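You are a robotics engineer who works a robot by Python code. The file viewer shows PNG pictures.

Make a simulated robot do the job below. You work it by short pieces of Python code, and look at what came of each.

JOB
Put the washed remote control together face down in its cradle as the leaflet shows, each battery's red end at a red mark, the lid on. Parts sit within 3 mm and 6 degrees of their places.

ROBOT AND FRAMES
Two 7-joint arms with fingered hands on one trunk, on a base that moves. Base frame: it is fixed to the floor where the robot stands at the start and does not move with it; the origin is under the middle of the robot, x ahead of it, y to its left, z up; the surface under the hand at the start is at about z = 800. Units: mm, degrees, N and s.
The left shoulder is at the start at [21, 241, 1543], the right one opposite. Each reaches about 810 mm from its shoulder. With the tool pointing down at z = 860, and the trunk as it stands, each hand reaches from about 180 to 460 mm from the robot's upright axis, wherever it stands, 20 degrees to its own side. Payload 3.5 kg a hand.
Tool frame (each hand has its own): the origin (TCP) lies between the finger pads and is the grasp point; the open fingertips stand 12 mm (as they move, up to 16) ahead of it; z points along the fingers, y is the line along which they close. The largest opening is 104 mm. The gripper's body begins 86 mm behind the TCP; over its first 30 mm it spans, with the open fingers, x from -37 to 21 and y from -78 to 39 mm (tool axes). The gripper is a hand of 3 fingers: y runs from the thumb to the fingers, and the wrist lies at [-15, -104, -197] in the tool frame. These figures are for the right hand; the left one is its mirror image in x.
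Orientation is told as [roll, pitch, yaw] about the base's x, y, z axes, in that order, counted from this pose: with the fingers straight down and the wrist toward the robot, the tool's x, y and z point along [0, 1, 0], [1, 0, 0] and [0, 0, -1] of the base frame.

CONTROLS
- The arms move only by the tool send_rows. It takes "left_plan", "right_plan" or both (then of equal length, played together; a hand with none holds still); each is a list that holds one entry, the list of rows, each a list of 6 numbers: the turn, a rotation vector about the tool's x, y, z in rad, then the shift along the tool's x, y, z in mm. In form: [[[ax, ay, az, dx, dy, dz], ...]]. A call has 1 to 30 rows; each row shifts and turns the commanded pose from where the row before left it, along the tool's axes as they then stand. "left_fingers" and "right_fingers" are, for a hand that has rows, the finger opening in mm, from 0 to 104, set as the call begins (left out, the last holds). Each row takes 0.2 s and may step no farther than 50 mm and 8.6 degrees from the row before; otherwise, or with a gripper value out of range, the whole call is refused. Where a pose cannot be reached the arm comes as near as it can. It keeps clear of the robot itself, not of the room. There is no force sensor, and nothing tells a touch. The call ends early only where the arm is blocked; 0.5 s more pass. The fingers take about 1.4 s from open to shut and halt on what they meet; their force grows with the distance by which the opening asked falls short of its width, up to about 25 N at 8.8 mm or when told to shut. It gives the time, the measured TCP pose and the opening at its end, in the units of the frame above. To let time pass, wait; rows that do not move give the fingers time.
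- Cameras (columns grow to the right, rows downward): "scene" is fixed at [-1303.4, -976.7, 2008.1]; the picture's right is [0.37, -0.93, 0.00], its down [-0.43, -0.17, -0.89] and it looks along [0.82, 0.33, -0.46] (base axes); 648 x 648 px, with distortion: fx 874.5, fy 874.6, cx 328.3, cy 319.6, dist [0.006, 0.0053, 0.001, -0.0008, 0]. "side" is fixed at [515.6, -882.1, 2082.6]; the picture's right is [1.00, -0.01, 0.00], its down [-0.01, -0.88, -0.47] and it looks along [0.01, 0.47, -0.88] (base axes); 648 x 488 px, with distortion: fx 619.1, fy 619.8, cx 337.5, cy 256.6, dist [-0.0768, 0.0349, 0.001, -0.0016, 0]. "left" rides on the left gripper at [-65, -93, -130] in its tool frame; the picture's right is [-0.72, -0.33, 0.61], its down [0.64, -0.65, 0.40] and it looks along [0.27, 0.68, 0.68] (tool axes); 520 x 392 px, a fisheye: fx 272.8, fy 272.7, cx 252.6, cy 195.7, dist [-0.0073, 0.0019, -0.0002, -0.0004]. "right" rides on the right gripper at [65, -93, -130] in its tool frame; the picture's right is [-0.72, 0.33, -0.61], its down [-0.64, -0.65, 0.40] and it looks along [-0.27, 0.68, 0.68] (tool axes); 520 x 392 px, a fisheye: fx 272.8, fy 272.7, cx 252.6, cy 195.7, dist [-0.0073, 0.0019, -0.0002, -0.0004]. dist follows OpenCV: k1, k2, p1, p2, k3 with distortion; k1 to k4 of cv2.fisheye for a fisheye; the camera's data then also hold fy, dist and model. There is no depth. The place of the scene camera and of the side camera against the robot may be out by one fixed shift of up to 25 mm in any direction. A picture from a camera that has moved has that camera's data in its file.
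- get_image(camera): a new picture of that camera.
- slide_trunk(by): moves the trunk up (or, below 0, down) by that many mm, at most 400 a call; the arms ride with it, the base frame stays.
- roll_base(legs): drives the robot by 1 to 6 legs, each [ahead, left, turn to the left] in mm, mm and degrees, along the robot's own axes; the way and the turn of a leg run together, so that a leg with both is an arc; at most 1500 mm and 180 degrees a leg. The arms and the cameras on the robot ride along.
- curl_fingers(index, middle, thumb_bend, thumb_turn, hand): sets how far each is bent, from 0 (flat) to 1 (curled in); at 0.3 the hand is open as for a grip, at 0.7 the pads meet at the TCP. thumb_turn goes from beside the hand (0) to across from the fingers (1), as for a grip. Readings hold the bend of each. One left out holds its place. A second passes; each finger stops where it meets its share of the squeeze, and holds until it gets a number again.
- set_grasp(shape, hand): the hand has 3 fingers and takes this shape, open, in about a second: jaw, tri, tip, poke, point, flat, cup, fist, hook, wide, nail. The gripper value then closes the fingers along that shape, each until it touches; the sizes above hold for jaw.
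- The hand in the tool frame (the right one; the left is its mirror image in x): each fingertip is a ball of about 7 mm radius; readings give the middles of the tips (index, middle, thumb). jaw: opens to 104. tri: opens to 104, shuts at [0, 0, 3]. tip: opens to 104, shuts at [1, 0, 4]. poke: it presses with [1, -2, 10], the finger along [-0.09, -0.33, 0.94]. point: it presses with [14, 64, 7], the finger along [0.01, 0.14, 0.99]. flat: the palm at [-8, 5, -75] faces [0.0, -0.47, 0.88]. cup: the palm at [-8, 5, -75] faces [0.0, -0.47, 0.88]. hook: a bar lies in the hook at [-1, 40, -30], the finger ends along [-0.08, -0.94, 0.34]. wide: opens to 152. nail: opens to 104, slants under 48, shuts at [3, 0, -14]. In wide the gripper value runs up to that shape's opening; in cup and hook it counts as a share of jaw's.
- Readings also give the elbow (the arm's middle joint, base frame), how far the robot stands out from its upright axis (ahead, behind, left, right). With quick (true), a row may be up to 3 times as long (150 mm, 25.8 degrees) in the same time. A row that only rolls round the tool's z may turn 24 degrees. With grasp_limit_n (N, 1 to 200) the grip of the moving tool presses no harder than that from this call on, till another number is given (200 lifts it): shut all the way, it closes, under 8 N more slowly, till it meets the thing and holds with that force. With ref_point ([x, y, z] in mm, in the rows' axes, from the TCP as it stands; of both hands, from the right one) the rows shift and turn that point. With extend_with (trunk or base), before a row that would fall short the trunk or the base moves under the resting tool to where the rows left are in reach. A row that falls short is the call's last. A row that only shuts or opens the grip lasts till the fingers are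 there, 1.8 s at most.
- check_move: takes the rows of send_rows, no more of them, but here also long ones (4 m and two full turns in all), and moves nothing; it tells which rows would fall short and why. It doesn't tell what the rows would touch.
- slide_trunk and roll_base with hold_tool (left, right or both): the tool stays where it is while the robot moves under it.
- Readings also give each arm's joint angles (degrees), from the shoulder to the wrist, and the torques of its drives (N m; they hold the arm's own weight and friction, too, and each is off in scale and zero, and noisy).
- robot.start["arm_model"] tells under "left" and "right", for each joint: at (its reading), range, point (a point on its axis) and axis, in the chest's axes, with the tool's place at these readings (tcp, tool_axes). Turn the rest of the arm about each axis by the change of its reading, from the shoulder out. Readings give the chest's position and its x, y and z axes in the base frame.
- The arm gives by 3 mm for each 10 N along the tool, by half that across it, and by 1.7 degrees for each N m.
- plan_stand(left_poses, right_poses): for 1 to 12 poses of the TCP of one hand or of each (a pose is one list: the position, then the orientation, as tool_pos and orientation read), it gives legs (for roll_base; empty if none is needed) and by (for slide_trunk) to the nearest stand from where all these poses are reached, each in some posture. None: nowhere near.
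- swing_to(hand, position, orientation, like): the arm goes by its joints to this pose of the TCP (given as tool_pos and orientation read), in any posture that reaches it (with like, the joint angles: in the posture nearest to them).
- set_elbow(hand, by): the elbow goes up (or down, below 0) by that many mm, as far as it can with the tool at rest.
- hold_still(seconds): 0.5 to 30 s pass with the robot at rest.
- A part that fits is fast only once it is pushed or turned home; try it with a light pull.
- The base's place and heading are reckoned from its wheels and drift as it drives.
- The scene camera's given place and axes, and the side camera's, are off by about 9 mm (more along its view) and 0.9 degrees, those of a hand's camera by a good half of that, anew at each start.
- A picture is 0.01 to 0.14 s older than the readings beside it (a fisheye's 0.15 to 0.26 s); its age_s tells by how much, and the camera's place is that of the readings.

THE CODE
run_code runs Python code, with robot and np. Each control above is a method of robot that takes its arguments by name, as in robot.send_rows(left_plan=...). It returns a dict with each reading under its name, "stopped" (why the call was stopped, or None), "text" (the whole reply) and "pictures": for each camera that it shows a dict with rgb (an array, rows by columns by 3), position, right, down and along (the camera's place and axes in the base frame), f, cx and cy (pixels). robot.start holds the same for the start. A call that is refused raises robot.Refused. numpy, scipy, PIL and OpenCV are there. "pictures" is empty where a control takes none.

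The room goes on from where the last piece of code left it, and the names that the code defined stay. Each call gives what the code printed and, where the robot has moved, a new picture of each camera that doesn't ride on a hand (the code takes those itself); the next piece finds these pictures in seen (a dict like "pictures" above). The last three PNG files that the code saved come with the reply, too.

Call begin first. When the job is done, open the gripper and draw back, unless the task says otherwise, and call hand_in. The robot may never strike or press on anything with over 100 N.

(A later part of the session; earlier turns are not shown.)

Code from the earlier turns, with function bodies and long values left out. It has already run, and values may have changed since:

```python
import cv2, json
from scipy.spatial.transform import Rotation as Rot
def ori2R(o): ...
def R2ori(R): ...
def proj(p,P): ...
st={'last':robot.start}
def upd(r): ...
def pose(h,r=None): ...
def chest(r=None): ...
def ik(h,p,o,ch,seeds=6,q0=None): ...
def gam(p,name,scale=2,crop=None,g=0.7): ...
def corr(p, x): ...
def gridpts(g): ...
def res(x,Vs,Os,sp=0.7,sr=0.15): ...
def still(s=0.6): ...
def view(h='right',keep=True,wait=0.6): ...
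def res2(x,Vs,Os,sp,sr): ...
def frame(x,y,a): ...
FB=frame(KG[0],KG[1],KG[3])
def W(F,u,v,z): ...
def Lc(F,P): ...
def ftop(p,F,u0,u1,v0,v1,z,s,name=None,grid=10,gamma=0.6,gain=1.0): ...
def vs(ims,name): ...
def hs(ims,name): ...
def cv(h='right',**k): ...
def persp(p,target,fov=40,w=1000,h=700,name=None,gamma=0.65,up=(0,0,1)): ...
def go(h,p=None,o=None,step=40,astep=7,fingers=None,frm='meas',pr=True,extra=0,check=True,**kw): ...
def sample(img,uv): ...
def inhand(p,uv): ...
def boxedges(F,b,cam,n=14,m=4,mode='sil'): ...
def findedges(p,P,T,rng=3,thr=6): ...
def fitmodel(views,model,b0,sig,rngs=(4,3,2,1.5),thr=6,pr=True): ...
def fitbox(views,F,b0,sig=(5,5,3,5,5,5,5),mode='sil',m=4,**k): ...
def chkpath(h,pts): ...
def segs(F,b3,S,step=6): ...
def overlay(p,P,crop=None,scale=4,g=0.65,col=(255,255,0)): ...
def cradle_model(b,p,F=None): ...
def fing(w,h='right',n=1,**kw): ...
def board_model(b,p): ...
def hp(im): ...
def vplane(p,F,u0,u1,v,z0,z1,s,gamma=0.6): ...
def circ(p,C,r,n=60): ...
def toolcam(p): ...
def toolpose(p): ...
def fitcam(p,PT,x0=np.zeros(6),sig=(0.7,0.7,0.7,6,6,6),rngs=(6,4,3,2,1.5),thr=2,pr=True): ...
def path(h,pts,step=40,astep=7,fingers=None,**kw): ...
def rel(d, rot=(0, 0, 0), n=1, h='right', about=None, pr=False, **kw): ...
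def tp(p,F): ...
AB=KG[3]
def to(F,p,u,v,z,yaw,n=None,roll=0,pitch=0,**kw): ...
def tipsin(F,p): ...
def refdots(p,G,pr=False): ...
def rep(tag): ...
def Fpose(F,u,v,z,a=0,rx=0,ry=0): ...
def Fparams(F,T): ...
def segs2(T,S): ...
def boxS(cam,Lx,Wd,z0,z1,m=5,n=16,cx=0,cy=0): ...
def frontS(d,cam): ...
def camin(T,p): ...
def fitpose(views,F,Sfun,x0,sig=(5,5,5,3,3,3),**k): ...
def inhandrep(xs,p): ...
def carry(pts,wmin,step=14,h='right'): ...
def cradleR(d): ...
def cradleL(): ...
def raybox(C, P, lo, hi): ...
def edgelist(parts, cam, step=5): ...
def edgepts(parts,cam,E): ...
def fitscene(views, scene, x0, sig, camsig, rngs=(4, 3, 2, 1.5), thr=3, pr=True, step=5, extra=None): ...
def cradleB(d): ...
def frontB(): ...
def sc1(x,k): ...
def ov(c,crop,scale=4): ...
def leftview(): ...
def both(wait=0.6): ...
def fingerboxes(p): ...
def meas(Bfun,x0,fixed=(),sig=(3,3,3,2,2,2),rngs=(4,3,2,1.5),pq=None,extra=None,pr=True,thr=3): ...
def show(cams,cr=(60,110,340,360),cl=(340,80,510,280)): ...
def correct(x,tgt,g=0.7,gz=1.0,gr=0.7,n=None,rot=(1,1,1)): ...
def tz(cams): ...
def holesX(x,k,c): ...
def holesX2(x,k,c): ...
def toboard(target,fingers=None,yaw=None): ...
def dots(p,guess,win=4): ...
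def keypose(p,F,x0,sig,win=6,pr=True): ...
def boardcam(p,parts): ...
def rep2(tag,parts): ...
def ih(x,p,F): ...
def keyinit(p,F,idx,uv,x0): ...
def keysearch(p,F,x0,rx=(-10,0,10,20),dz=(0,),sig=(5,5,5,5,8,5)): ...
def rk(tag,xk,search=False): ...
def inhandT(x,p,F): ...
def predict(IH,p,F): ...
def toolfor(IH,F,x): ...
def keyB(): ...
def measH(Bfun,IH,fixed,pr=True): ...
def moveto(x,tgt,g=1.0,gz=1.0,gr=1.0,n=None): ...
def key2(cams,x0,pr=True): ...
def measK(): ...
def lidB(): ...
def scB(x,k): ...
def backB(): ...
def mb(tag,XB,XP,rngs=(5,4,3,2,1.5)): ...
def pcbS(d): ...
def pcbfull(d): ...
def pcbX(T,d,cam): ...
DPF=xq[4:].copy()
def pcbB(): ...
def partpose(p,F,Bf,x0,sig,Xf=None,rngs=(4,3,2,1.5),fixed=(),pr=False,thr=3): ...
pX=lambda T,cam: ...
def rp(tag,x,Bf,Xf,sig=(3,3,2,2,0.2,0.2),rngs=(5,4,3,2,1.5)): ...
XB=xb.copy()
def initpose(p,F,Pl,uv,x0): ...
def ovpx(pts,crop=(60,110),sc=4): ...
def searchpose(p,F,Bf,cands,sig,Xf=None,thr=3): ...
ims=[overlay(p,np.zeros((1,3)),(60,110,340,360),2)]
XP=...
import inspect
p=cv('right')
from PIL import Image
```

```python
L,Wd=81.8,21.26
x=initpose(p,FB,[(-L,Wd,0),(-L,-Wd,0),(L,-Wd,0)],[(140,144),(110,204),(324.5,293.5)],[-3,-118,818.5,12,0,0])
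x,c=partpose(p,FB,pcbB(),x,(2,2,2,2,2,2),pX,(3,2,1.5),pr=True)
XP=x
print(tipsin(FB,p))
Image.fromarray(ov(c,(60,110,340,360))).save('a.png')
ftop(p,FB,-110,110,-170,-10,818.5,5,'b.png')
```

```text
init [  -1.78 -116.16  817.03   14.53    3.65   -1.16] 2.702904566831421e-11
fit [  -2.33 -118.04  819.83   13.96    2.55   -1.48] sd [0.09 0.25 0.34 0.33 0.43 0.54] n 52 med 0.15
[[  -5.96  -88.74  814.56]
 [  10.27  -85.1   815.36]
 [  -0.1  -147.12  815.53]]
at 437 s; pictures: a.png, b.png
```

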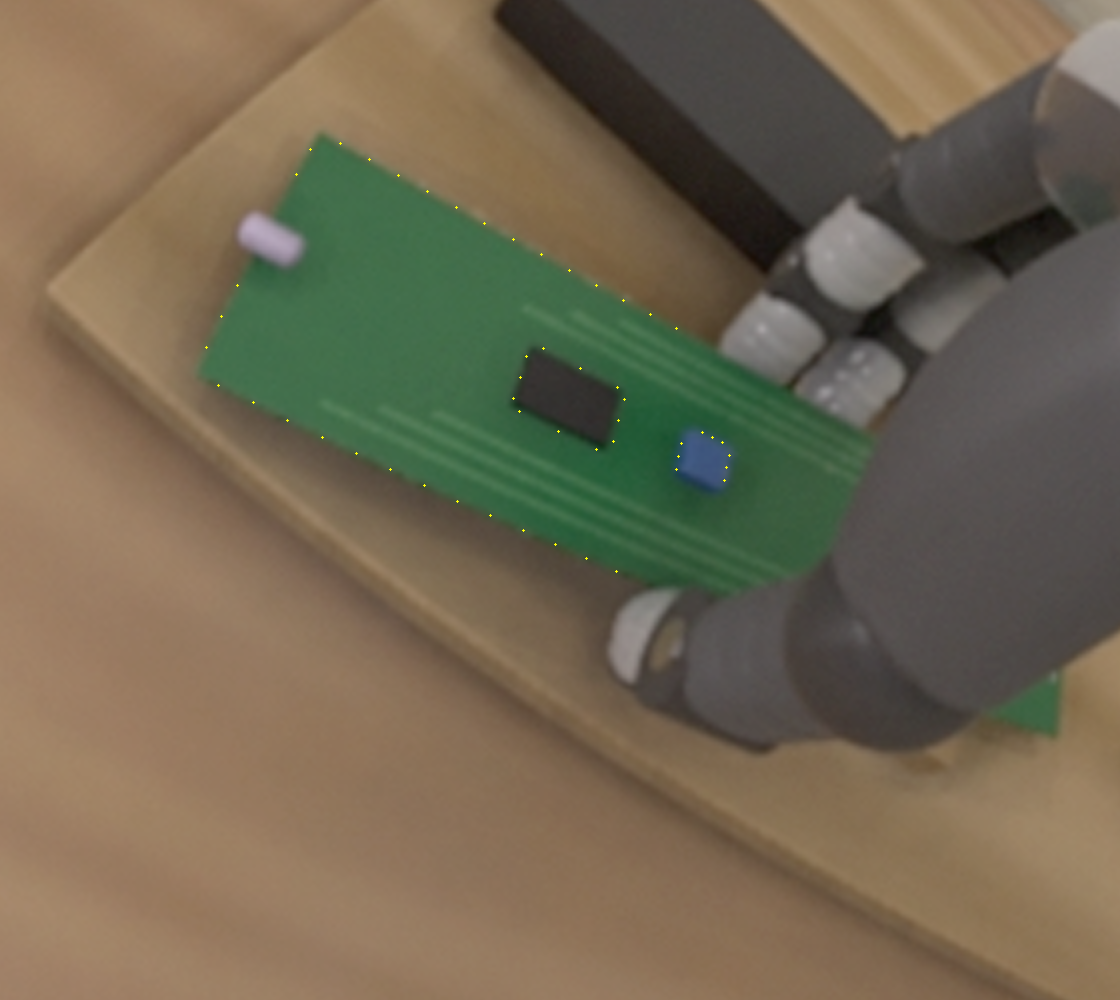

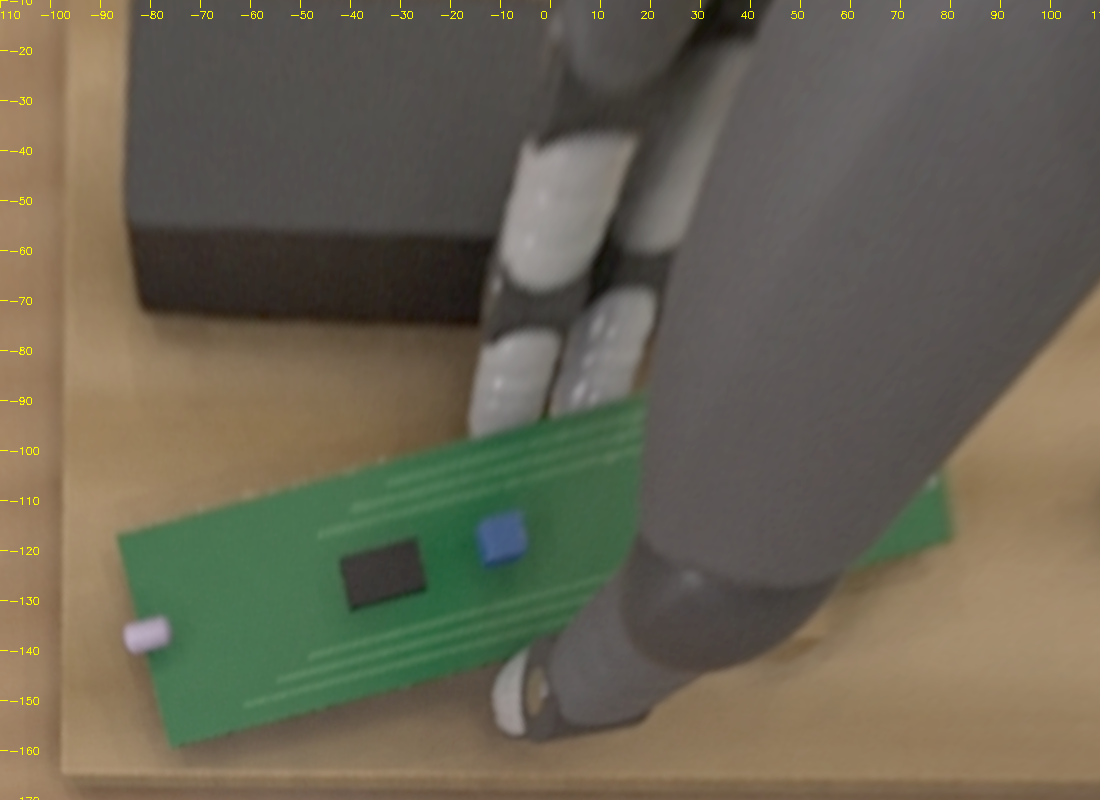

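```python
print([ (j['at'],j['range']) for j in robot.start['arm_model']['right']['joints']] if 'joints' in robot.start['arm_model']['right'] else robot.start['arm_model']['right'])
upd(robot.curl_fingers(thumb_bend=0.525,hand='right'))
c,XP,t=rp('thumb open',XP,pcbB(),pX,sig=(3,3,2,2,2,2))
P0,R0=pose('right')
for o in ([0,-2.3,3.5],[0,-2.3,-10.5]):
    print(o, ik('right',P0+[0,0,3],o,chest()))
```

```text
{'at': [8.15, 68.57, -37.12, 111.38, 29.98, -45.49, 49.8], 'range': [[-66.0, 170.0], [-23.0, 147.0], [-147.0, 147.0], [2.0, 144.0], [-164.0, 164.0], [-115.0, 115.0], [-172.0, 172.0]], 'point': [[20.0, -173.5, 0.0], [20.0, -240.5, 0.0], [24.7, -324.7, -32.7], [60.6, -514.9, -121.8], [141.5, -489.0, -161.2], [291.1, -385.9, -214.3], [324.3, -385.9, -258.1]], 'axis': [[0.0, -1.0, 0.0], [-0.9899, 0.0, -0.1418], [0.0518, -0.9308, -0.3617], [0.4922, -0.2914, 0.8203], [0.7903, 0.5447, -0.2807], [0.6087, -0.6454, 0.4614], [0.6041, 0.0, -0.7969]], 'slides': [False, False, False, False, False, False, False], 'tcp': [396.1, -370.8, -411.3], 'tool_axes': [[0.0, 1.0, 0.0], [1.0, 0.0, 0.0028], [0.0028, 0.0, -1.0]]}
thumb open [  -1.92 -119.02  819.32   12.86   -1.79   -1.02] tool [  -0.68 -122.16  818.79] [ -0.13  -0.83 -11.01] w 51.0 [0.49, 0.47, 0.51] tq [4.09, 13.38] 
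   tips in part frame: thumb [ -6.76 -33.91  -5.12] idx [ 2.71 30.55 -3.86] mid [19.35 30.47 -3.36] | in hand [ 1.27  3.14 -0.49]
[0, -2.3, 3.5] (array([  4.,  73., -33., 114.,  14., -56.,  87.]), np.float64(0.0), array([ 334., -619., 1136.]))
[0, -2.3, -10.5] (array([  5.,  66., -30., 114.,  12., -71.,  92.]), np.float64(0.0), array([ 332., -604., 1102.]))
at 439 s; pictures: scene, side
```

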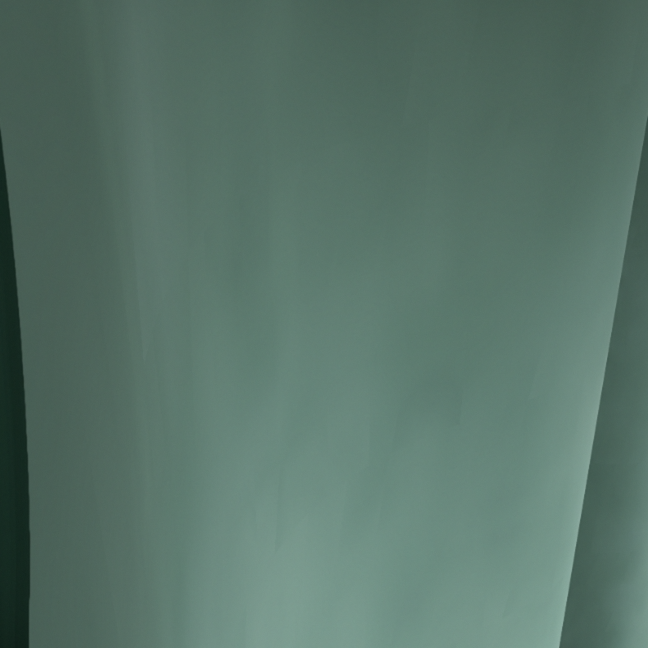

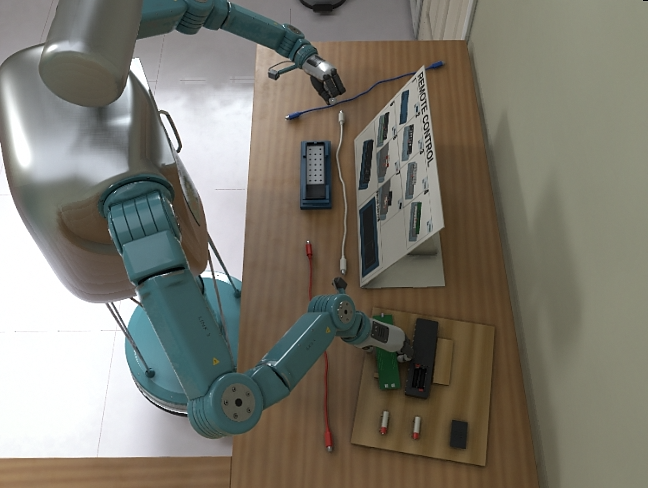

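```python
rel([0,0,25],n=4,pr=True)
XP=np.array([-2,-118.5,818.6,13.3,0,0])
c,XP2,t=rp('raised',XP,pcbB(),pX,sig=(3,3,2,2,2,2))
c,XP,t=rp('raised flat',XP,pcbB(),pX,sig=(3,3,2,2,.1,.1))
Image.fromarray(ov(c,(60,110,360,360))).save('a.png')
ftop(c,FB,-110,110,-170,-10,XP[2],5,'b.png')
```

```text
right t 440.0 pos [607.8, -419.8, 846.1] ori [0.0, -0.9, -11.1] w 51.0 stopped None
raised [  -1.32 -117.49  819.37   13.09   -1.95   -0.48] tool [  -0.34 -120.57  844.74] [-0.03  0.04  0.  ] w 51.0 [0.49, 0.47, 0.51] tq [4.23, 12.4] 
   tips in part frame: thumb [ -6.93 -34.61  20.59] idx [ 2.91 29.79 22.18] mid [19.55 29.61 22.8 ] | in hand [ 1.03  2.68 25.42]
raised flat [  -1.38 -116.11  816.82   13.42   -0.04   -0.01] tool [  -0.34 -120.67  844.73] [-0.02  0.04  0.  ] w 51.0 [0.49, 0.47, 0.51] tq [4.22, 12.79] 
   tips in part frame: thumb [ -7.59 -35.33  24.21] idx [ 2.62 29.03 23.73] mid [19.25 28.78 24.49] | in hand [ 1.1   4.13 27.97]
at 441 s; pictures: scene, side, a.png, b.png
```

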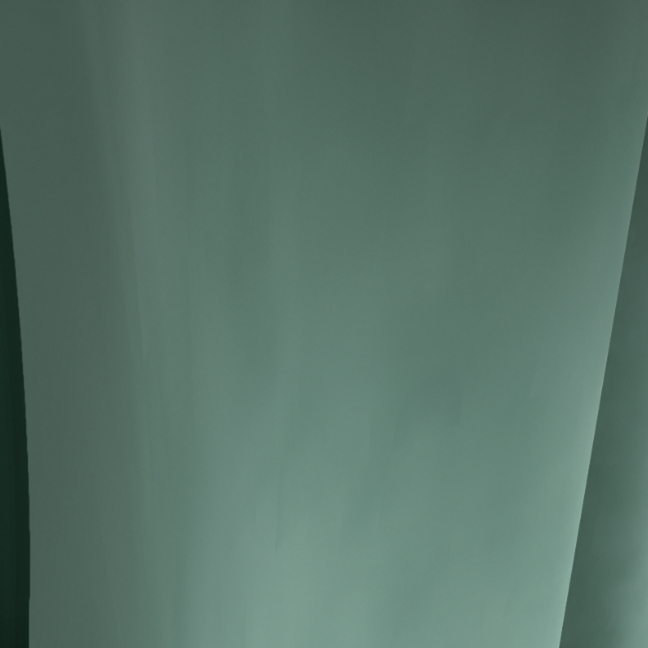

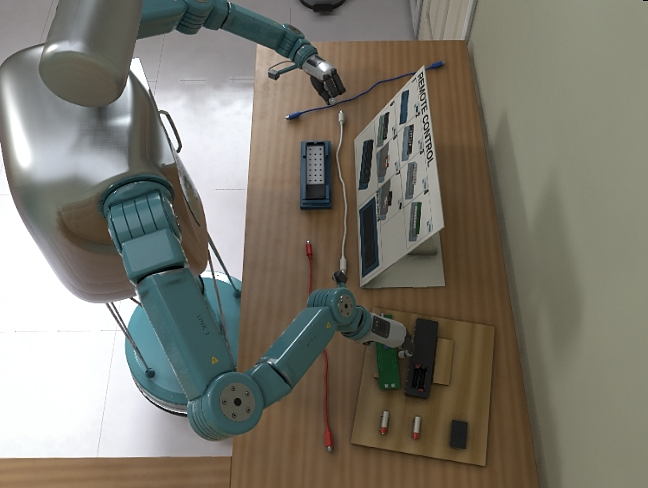

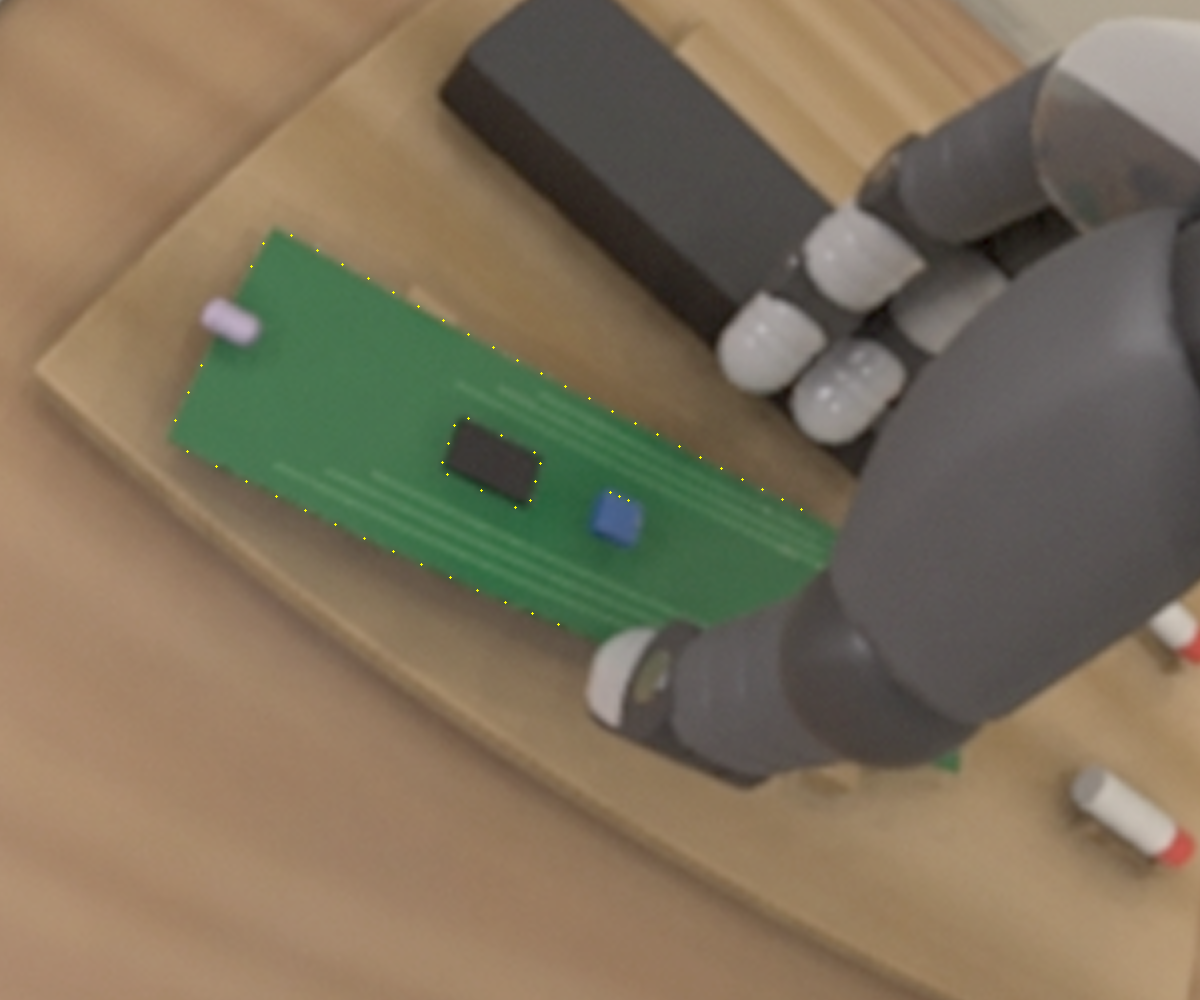

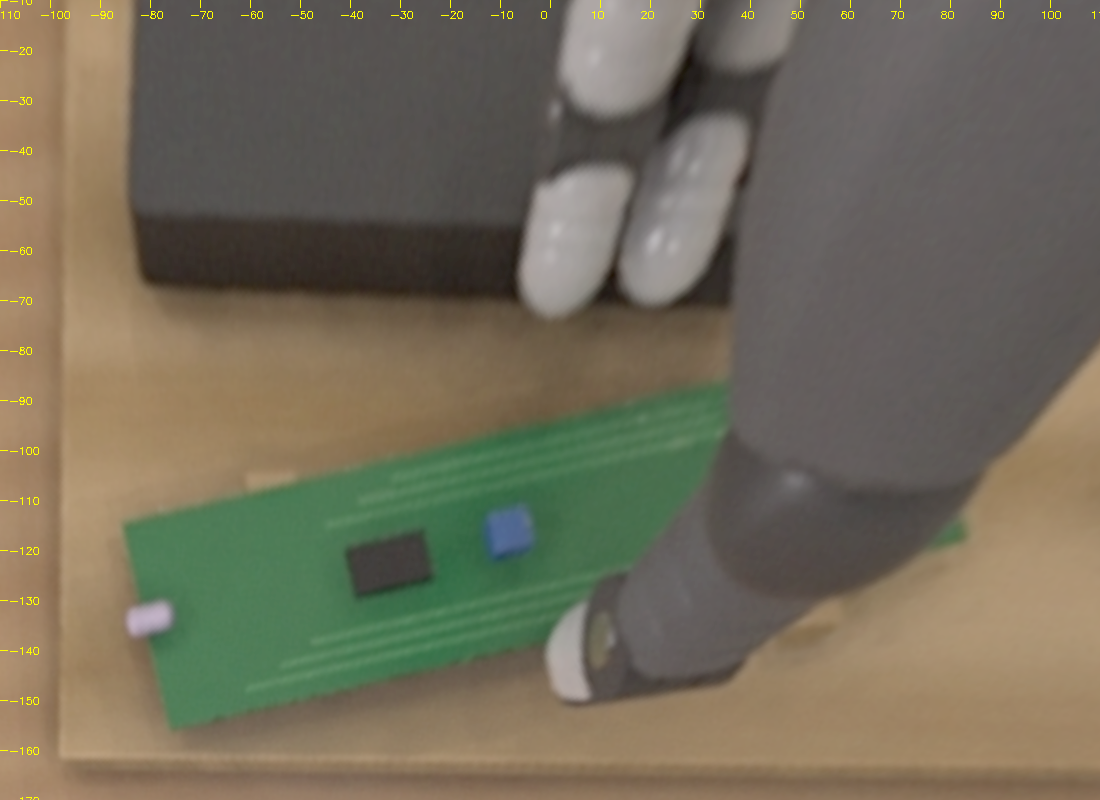

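```python
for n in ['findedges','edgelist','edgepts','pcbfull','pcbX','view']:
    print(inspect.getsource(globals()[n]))
print(DPF)
p=cv(keep=False)
im=p['rgb'].astype(float)
g=np.clip((im[...,1]-im[...,0])*3+128,0,255).astype(np.uint8)
Image.fromarray(np.hstack([cv2.resize(gam(p['rgb'][150:330,90:320]),None,fx=3,fy=3,interpolation=cv2.INTER_CUBIC),np.dstack([cv2.resize(g[150:330,90:320],None,fx=3,fy=3,interpolation=cv2.INTER_CUBIC)]*3)])).save('a.png')
persp(p,W(FB,-60,-130,818),30,1100,700,'b.png')
```

```text
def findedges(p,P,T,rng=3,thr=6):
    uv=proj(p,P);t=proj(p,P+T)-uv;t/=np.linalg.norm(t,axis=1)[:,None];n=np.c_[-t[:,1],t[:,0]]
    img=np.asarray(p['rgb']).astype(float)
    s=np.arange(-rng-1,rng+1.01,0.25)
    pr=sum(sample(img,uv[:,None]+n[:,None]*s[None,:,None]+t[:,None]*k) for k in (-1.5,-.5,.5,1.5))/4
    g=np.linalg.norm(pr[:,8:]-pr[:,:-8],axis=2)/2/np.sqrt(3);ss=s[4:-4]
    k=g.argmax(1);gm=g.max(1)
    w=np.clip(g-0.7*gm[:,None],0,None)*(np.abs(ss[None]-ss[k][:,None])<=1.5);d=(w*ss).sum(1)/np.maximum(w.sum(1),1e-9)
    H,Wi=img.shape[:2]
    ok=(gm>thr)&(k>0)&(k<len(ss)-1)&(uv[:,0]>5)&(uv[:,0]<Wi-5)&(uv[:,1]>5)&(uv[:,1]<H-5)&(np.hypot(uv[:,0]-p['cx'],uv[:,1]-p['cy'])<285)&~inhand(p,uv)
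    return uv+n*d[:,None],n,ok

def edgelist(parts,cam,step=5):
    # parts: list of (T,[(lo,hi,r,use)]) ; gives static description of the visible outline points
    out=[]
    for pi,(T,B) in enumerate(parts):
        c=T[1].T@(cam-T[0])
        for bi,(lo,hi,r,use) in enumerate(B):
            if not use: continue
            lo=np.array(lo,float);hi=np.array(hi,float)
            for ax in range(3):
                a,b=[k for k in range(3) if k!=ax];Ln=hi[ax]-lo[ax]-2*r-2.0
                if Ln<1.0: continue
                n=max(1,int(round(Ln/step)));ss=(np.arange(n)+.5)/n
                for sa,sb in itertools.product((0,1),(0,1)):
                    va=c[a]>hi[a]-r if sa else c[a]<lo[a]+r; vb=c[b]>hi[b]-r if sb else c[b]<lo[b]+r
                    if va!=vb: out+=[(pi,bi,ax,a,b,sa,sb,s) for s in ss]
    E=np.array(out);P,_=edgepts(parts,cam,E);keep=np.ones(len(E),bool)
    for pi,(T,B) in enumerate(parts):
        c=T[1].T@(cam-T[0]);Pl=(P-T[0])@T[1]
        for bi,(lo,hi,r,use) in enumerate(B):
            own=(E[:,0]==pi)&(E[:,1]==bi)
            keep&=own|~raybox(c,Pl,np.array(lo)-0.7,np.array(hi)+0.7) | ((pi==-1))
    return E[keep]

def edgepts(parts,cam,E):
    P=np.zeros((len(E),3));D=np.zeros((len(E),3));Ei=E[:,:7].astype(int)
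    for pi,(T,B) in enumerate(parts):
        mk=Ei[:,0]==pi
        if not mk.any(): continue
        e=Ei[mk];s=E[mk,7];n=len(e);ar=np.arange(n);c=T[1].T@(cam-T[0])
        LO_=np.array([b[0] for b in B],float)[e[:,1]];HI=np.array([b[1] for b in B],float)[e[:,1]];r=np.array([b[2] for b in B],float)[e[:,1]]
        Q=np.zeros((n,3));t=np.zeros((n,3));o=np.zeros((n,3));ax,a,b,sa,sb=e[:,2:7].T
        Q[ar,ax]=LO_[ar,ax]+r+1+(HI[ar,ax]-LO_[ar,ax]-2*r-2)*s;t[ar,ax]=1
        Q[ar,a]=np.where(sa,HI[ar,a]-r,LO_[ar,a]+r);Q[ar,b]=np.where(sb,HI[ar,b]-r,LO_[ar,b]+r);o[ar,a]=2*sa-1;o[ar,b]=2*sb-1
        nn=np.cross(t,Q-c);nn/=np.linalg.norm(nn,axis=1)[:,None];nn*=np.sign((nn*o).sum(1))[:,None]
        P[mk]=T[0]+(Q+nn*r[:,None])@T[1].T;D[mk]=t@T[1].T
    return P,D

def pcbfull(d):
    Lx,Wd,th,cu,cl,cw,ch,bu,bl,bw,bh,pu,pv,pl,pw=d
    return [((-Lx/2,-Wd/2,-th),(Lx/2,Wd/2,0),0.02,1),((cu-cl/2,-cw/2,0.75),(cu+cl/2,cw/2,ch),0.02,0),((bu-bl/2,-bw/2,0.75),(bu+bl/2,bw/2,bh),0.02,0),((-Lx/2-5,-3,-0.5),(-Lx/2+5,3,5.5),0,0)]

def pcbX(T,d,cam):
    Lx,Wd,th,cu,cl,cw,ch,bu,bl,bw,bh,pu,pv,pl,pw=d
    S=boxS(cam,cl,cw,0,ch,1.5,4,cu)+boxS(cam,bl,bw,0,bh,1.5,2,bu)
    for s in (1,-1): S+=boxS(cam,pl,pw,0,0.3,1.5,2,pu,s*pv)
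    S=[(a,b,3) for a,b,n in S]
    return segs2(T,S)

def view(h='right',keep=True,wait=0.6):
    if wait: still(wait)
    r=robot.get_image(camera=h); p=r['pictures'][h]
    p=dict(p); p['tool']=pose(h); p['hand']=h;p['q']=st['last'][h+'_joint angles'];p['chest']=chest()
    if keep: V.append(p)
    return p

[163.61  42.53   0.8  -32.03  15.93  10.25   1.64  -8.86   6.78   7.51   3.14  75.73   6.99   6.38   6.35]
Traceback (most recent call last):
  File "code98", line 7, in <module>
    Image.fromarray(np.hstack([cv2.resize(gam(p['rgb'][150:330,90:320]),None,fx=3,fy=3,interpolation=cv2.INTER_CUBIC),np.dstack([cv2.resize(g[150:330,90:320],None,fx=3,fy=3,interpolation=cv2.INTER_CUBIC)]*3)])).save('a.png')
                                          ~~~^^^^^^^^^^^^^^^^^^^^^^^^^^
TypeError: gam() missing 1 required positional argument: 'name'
at 442 s; pictures: scene, side
```

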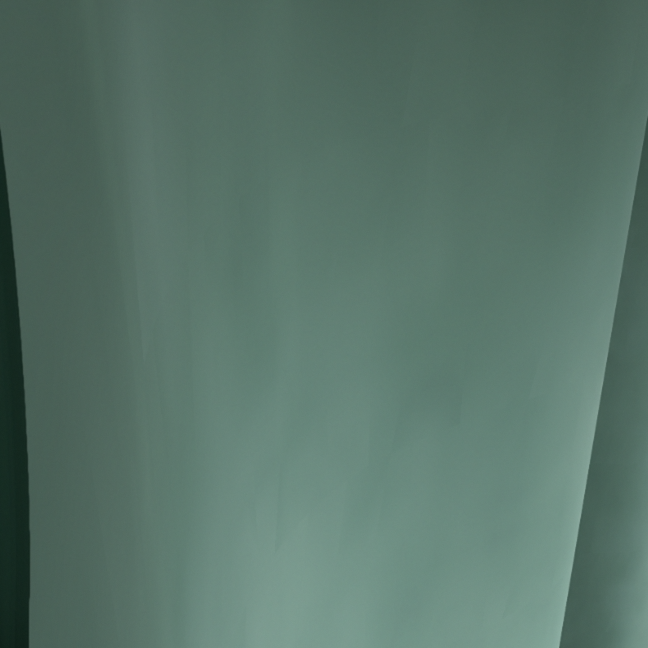

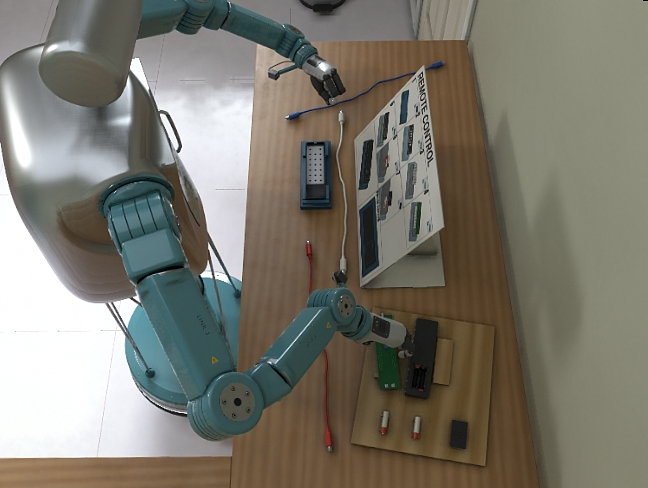

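```python
upd(robot.curl_fingers(index=0.495,middle=0.495,thumb_bend=0.535,hand='right'))
print(st['last']['right_fingertips'])
YP=13.3
go('right',W(FB,-1.4,-118.5,838),[0,-2,AB+YP],step=8,astep=4)
p=cv(keep=False)
def green(p):
    im=p['rgb'].astype(float);q=dict(p)
    g=np.clip((im[...,1]-im[...,0])/(im[...,1]+im[...,0]+12)*200+100,0,255)
    q['rgb']=np.dstack([g]*3).astype(np.uint8);return q
G=lambda im,g=0.6:np.clip(255*(im/255.)**g,0,255).astype(np.uint8)
q=green(p)
Image.fromarray(np.vstack([cv2.resize(G(p['rgb'][130:340,90:350]),None,fx=4,fy=3,interpolation=cv2.INTER_CUBIC),cv2.resize(q['rgb'][130:340,90:350],None,fx=4,fy=3,interpolation=cv2.INTER_CUBIC)])).save('a.png')
x0=[-1.4,-117,818.3,13.3,0,0]
for pp in (p,q):
  for sg in ((3,3,2,2,2,2),(3,3,2,2,.1,.1)):
    x,c=partpose(pp,FB,pcbB(),x0,sg,pX,(5,4,3,2,1.5),pr=True)
print(tipsin(FB,p))
Image.fromarray(ov(c,(60,110,360,360))).save('b.png')
```

```text
[[5.6, 33.3, 4.7], [-11.2, 35.4, 4.6], [0.5, -30.3, 2.5]]
right t 443.8 pos [612.0, -419.5, 838.2] ori [0.3, -1.9, 2.7] w 49.8 stopped None
fit [  -1.46 -116.13  819.17   13.32   -0.97    0.06] sd [0.09 0.19 0.26 0.16 0.31 0.23] n 76 med 0.17
fit [  -1.47 -116.    818.95   13.3    -0.08   -0.06] sd [0.08 0.15 0.19 0.09 0.09 0.09] n 75 med 0.21
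fit [  -1.13 -115.9   818.62   13.72   -1.04    0.49] sd [0.11 0.23 0.31 0.18 0.34 0.27] n 68 med 0.25
fit [  -1.33 -115.56  818.04   13.38   -0.06   -0.05] sd [0.12 0.17 0.2  0.1  0.09 0.09] n 70 med 0.29
[[ -14.2   -85.4   835.  ]
 [   1.69  -79.55  835.08]
 [   5.17 -146.23  835.08]]
at 444 s; pictures: scene, side, a.png, b.png
```

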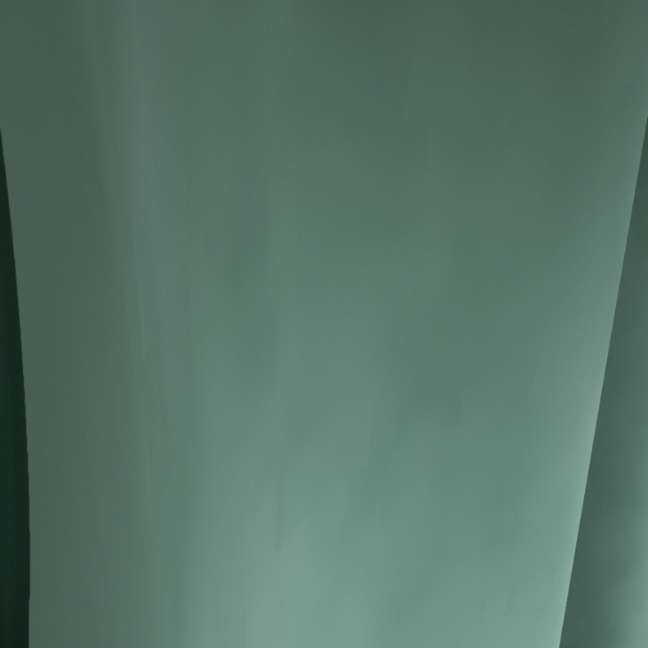

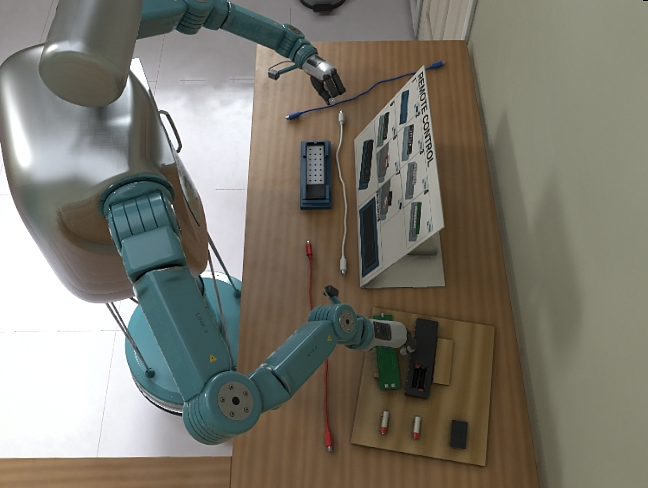

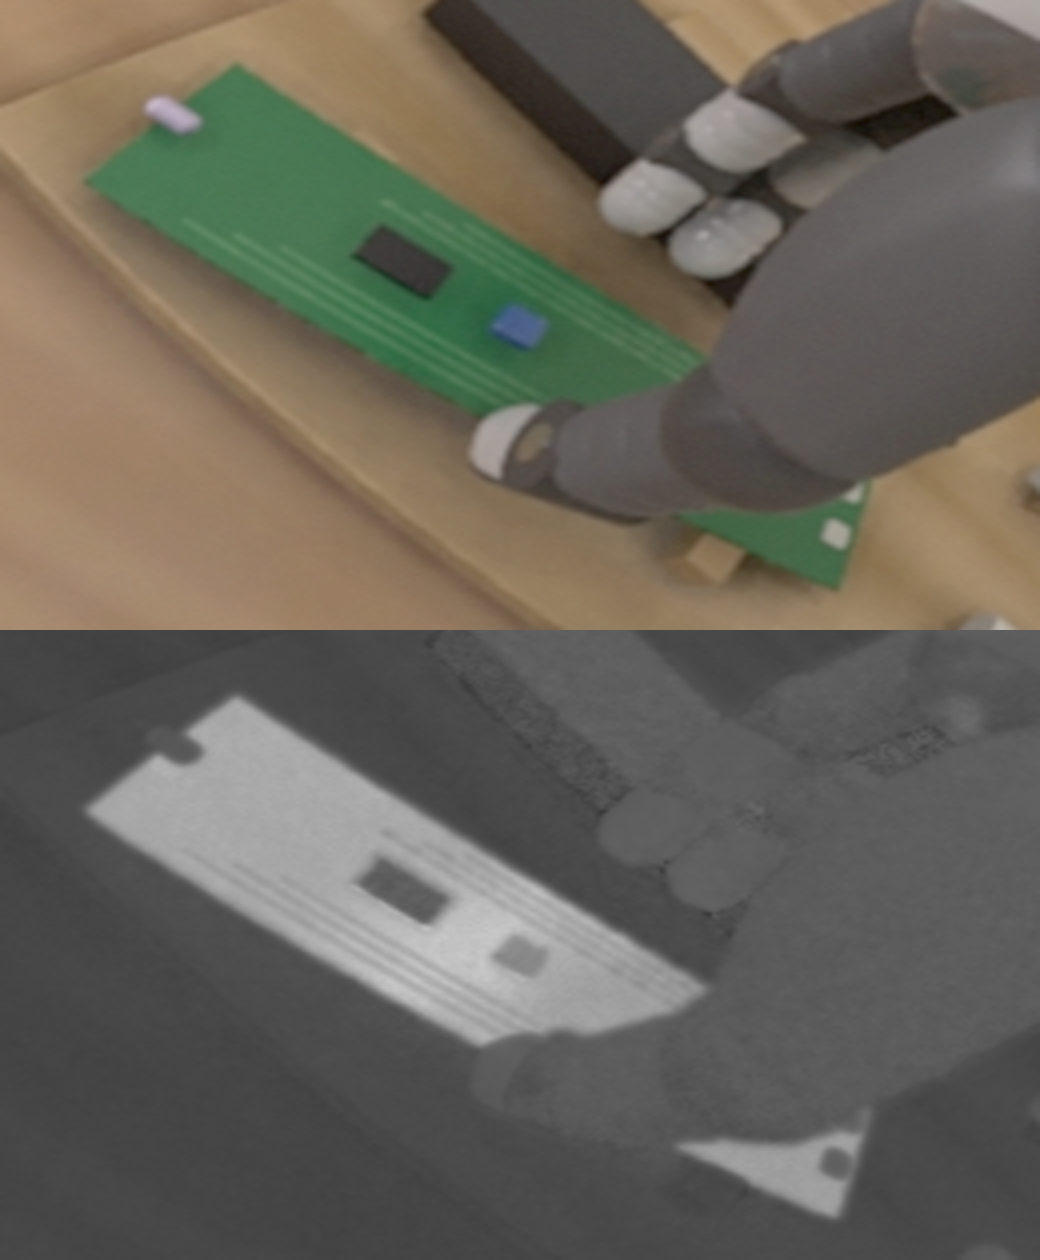

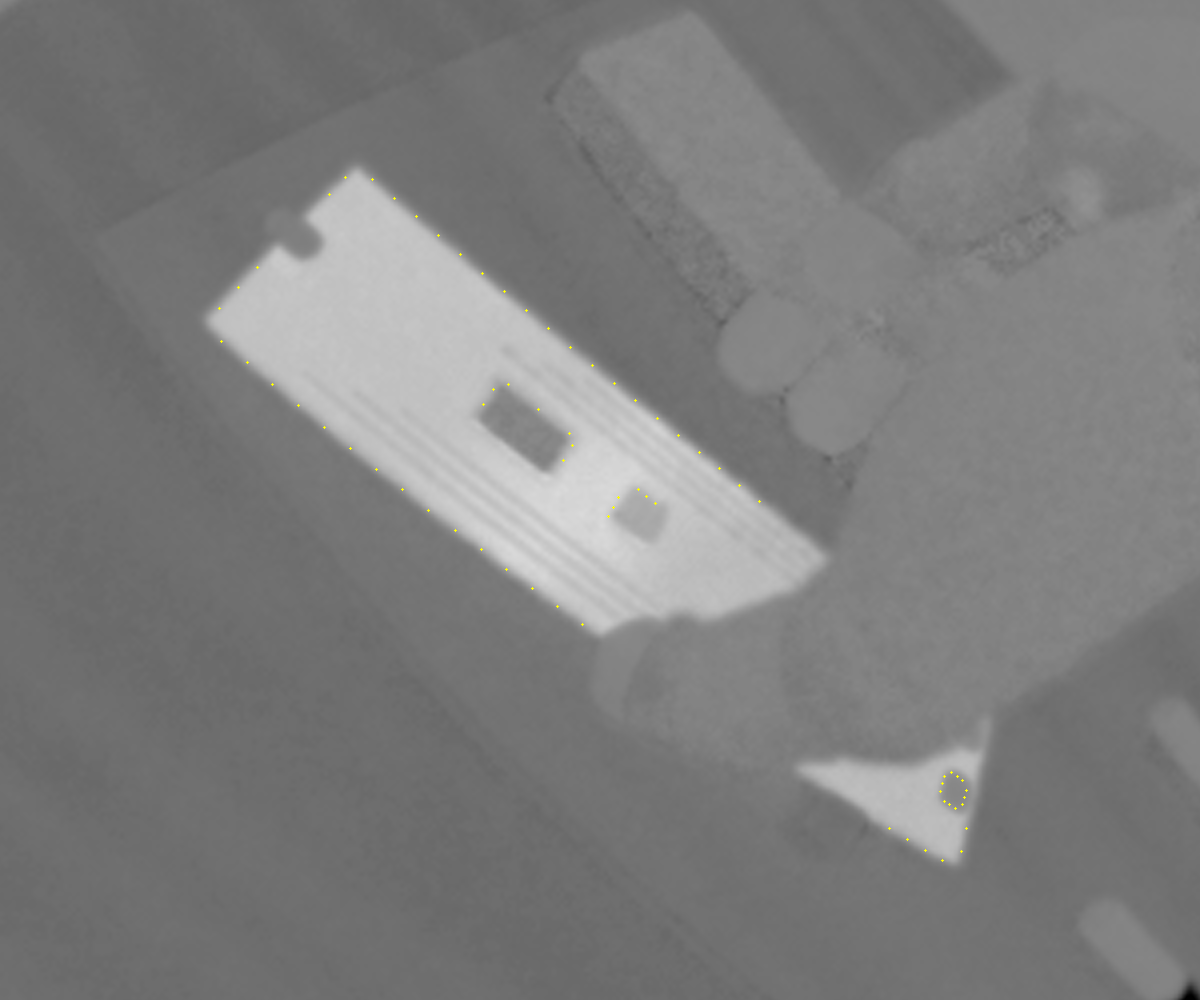

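```python
def green(p):
    im=p['rgb'].astype(float);q=dict(p)
    g=np.clip((im[...,1]-im[...,0])*2.0+110,0,255)
    q['rgb']=np.dstack([g]*3).astype(np.uint8);return q
def rpp(tag,x,sig=(3,3,2,2,.1,.1),rngs=(5,4,3,2,1.5),F=None):
    F=F or FB
    p=cv(keep=False);x,c=partpose(green(p),F,pcbB(),x,sig,pX,rngs);c=dict(c);c['rgb']=p['rgb']
    T=Fpose(F,*x);P,Rt=toolpose(p);t=(P+np.array(st['last']['right_fingertips'])@Rt.T-T[0])@T[1]
    print(tag,x,'tool',Lc(F,P),R2ori(Rt),'w',st['last']['right_width'],st['last']['right_bend'][:3],'tq',st['last']['right_joint torques'][:2],'\n   tips in part: thumb',t[2],'idx',t[0],'mid',t[1],'| in hand',Rt.T@(T[0]-P),np.degrees(Rot.from_matrix(ori2R([0,0,0]).T@ori2R([0,0,0])@Rt.T@T[1]@np.diag([-1,1,-1.])).as_rotvec()));return c,x,t
upd(robot.curl_fingers(middle=0.508,hand='right'))
print(st['last']['right_fingertips'])
XP=np.array([-1.4,-115.8,818.5,13.3,0,0])
c,XP,t=rpp('above',XP)
def servo(x,t,tgt,F=None,g=0.7):
    # tgt: (thumb u, mid of gap v, mean tip z) in the part frame
    F=F or FB;T=Fpose(F,*x)
    cur=np.array([t[2][0],((t[0][1]+t[1][1])/2+t[2][1])/2,((t[0][2]+t[1][2])/2+t[2][2])/2])
    e=np.array(tgt)-cur;e[:2]*=g;rel(T[1]@e,n=max(1,int(np.ceil(np.linalg.norm(e)/3))))
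servo(XP,t,(-2,-0.6,8),g=0.9)
c,XP,t=rpp('z8',XP)
Image.fromarray(ov(c,(60,110,360,360))).save('a.png')
```

```text
[[5.6, 33.3, 4.7], [-10.8, 32.9, 4.1], [0.5, -30.3, 2.5]]
above [  -1.7  -115.85  818.78   13.35   -0.07   -0.04] tool [  -1.38 -116.64  838.56] [ 0.12 -1.03 13.68] w 49.8 [0.49, 0.5, 0.51] tq [4.23, 14.11] 
   tips in part: thumb [ -0.53 -31.06  16.25] idx [-5.31 32.6  16.25] mid [11.09 32.1  16.73] | in hand [ 0.03  0.19 19.79] [ 1.95 -0.35 -0.29]
z8 [  -2.39 -118.48  818.87   13.28   -0.11   -0.06] tool [  -2.09 -121.63  828.56] [ 0.2  -1.11 13.68] w 49.8 [0.49, 0.5, 0.51] tq [4.16, 14.43] 
   tips in part: thumb [ -1.06 -33.34   6.1 ] idx [-5.93 30.32  6.22] mid [10.47 29.84  6.67] | in hand [-0.49  2.8   9.78] [ 2.06 -0.46 -0.22]
at 447 s; pictures: scene, side, a.png
```

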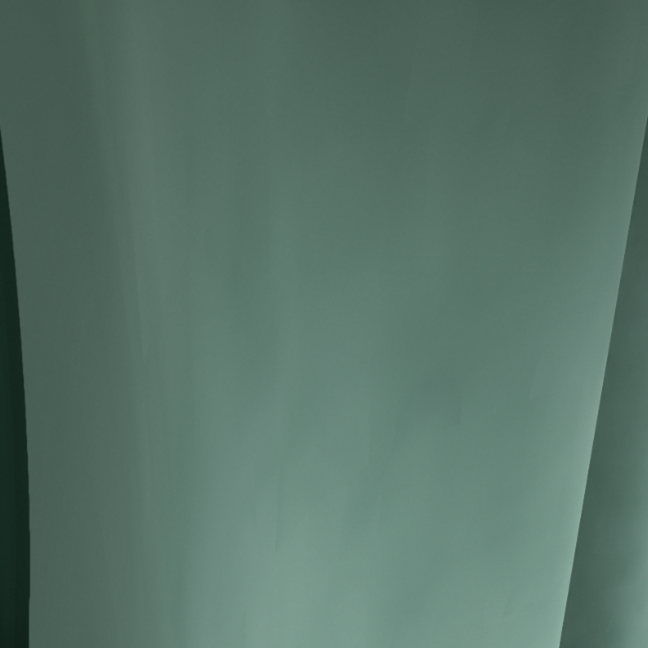

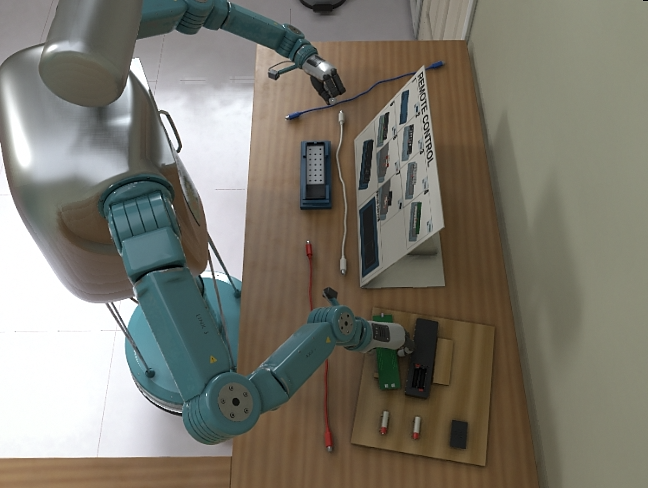

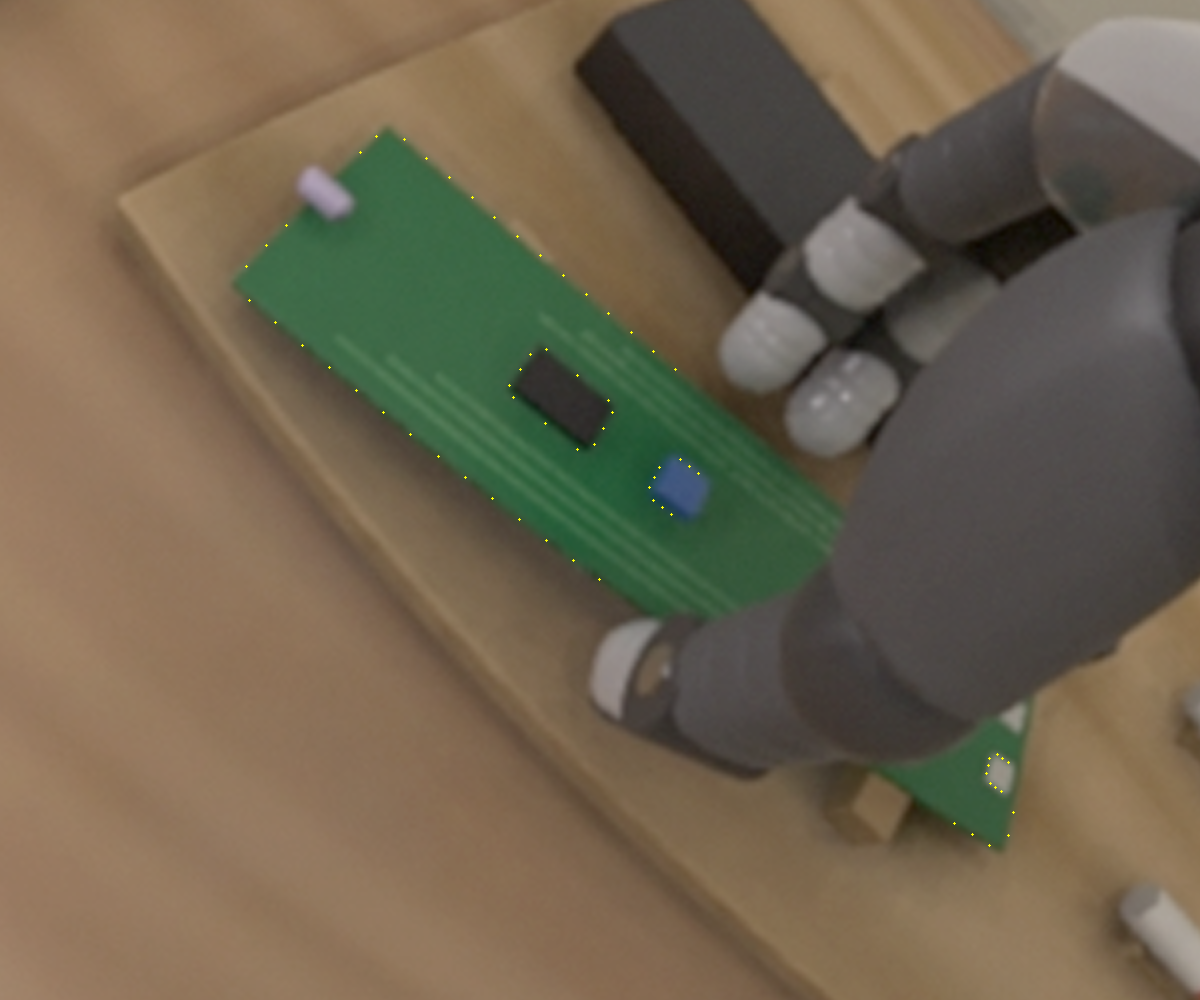

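```python
servo(XP,t,(-1.5,-0.8,2.5),g=0.6)
c,XP,t=rpp('z2.5',XP)
zz=((t[0][2]+t[1][2])/2+t[2][2])/2
if min(t[0][1],t[1][1])>29.0 and t[2][1]<-30:
    servo(XP,t,(-1.5,-0.8,zz+0.8*(-0.6-zz)),g=0.4)
    c,XP,t=rpp('z-0.6',XP)
Image.fromarray(ov(c,(60,110,360,360))).save('a.png')
```

```text
z2.5 [  -2.24 -117.38  819.33   13.27   -0.15   -0.07] tool [  -3.21 -119.98  826.18] [ 0.12 -1.11 13.66] w 49.8 [0.49, 0.5, 0.51] tq [3.87, 13.26] 
   tips in part: thumb [ -2.18 -32.51   3.23] idx [-7.04 31.15  3.42] mid [ 9.36 30.66  3.89] | in hand [-1.58  2.08  6.92] [ 2.12 -0.4  -0.23]
z-0.6 [  -1.44 -117.01  819.63   13.34   -0.18   -0.07] tool [  -2.39 -119.79  822.39] [ 0.11 -1.18 13.74] w 49.8 [0.49, 0.5, 0.51] tq [4.03, 14.1] 
   tips in part: thumb [ -2.2  -32.66  -0.91] idx [-7.07 30.99 -0.62] mid [ 9.33 30.51 -0.15] | in hand [-1.58  2.38  2.83] [ 2.22 -0.4  -0.22]
at 450 s; pictures: scene, side, a.png
```

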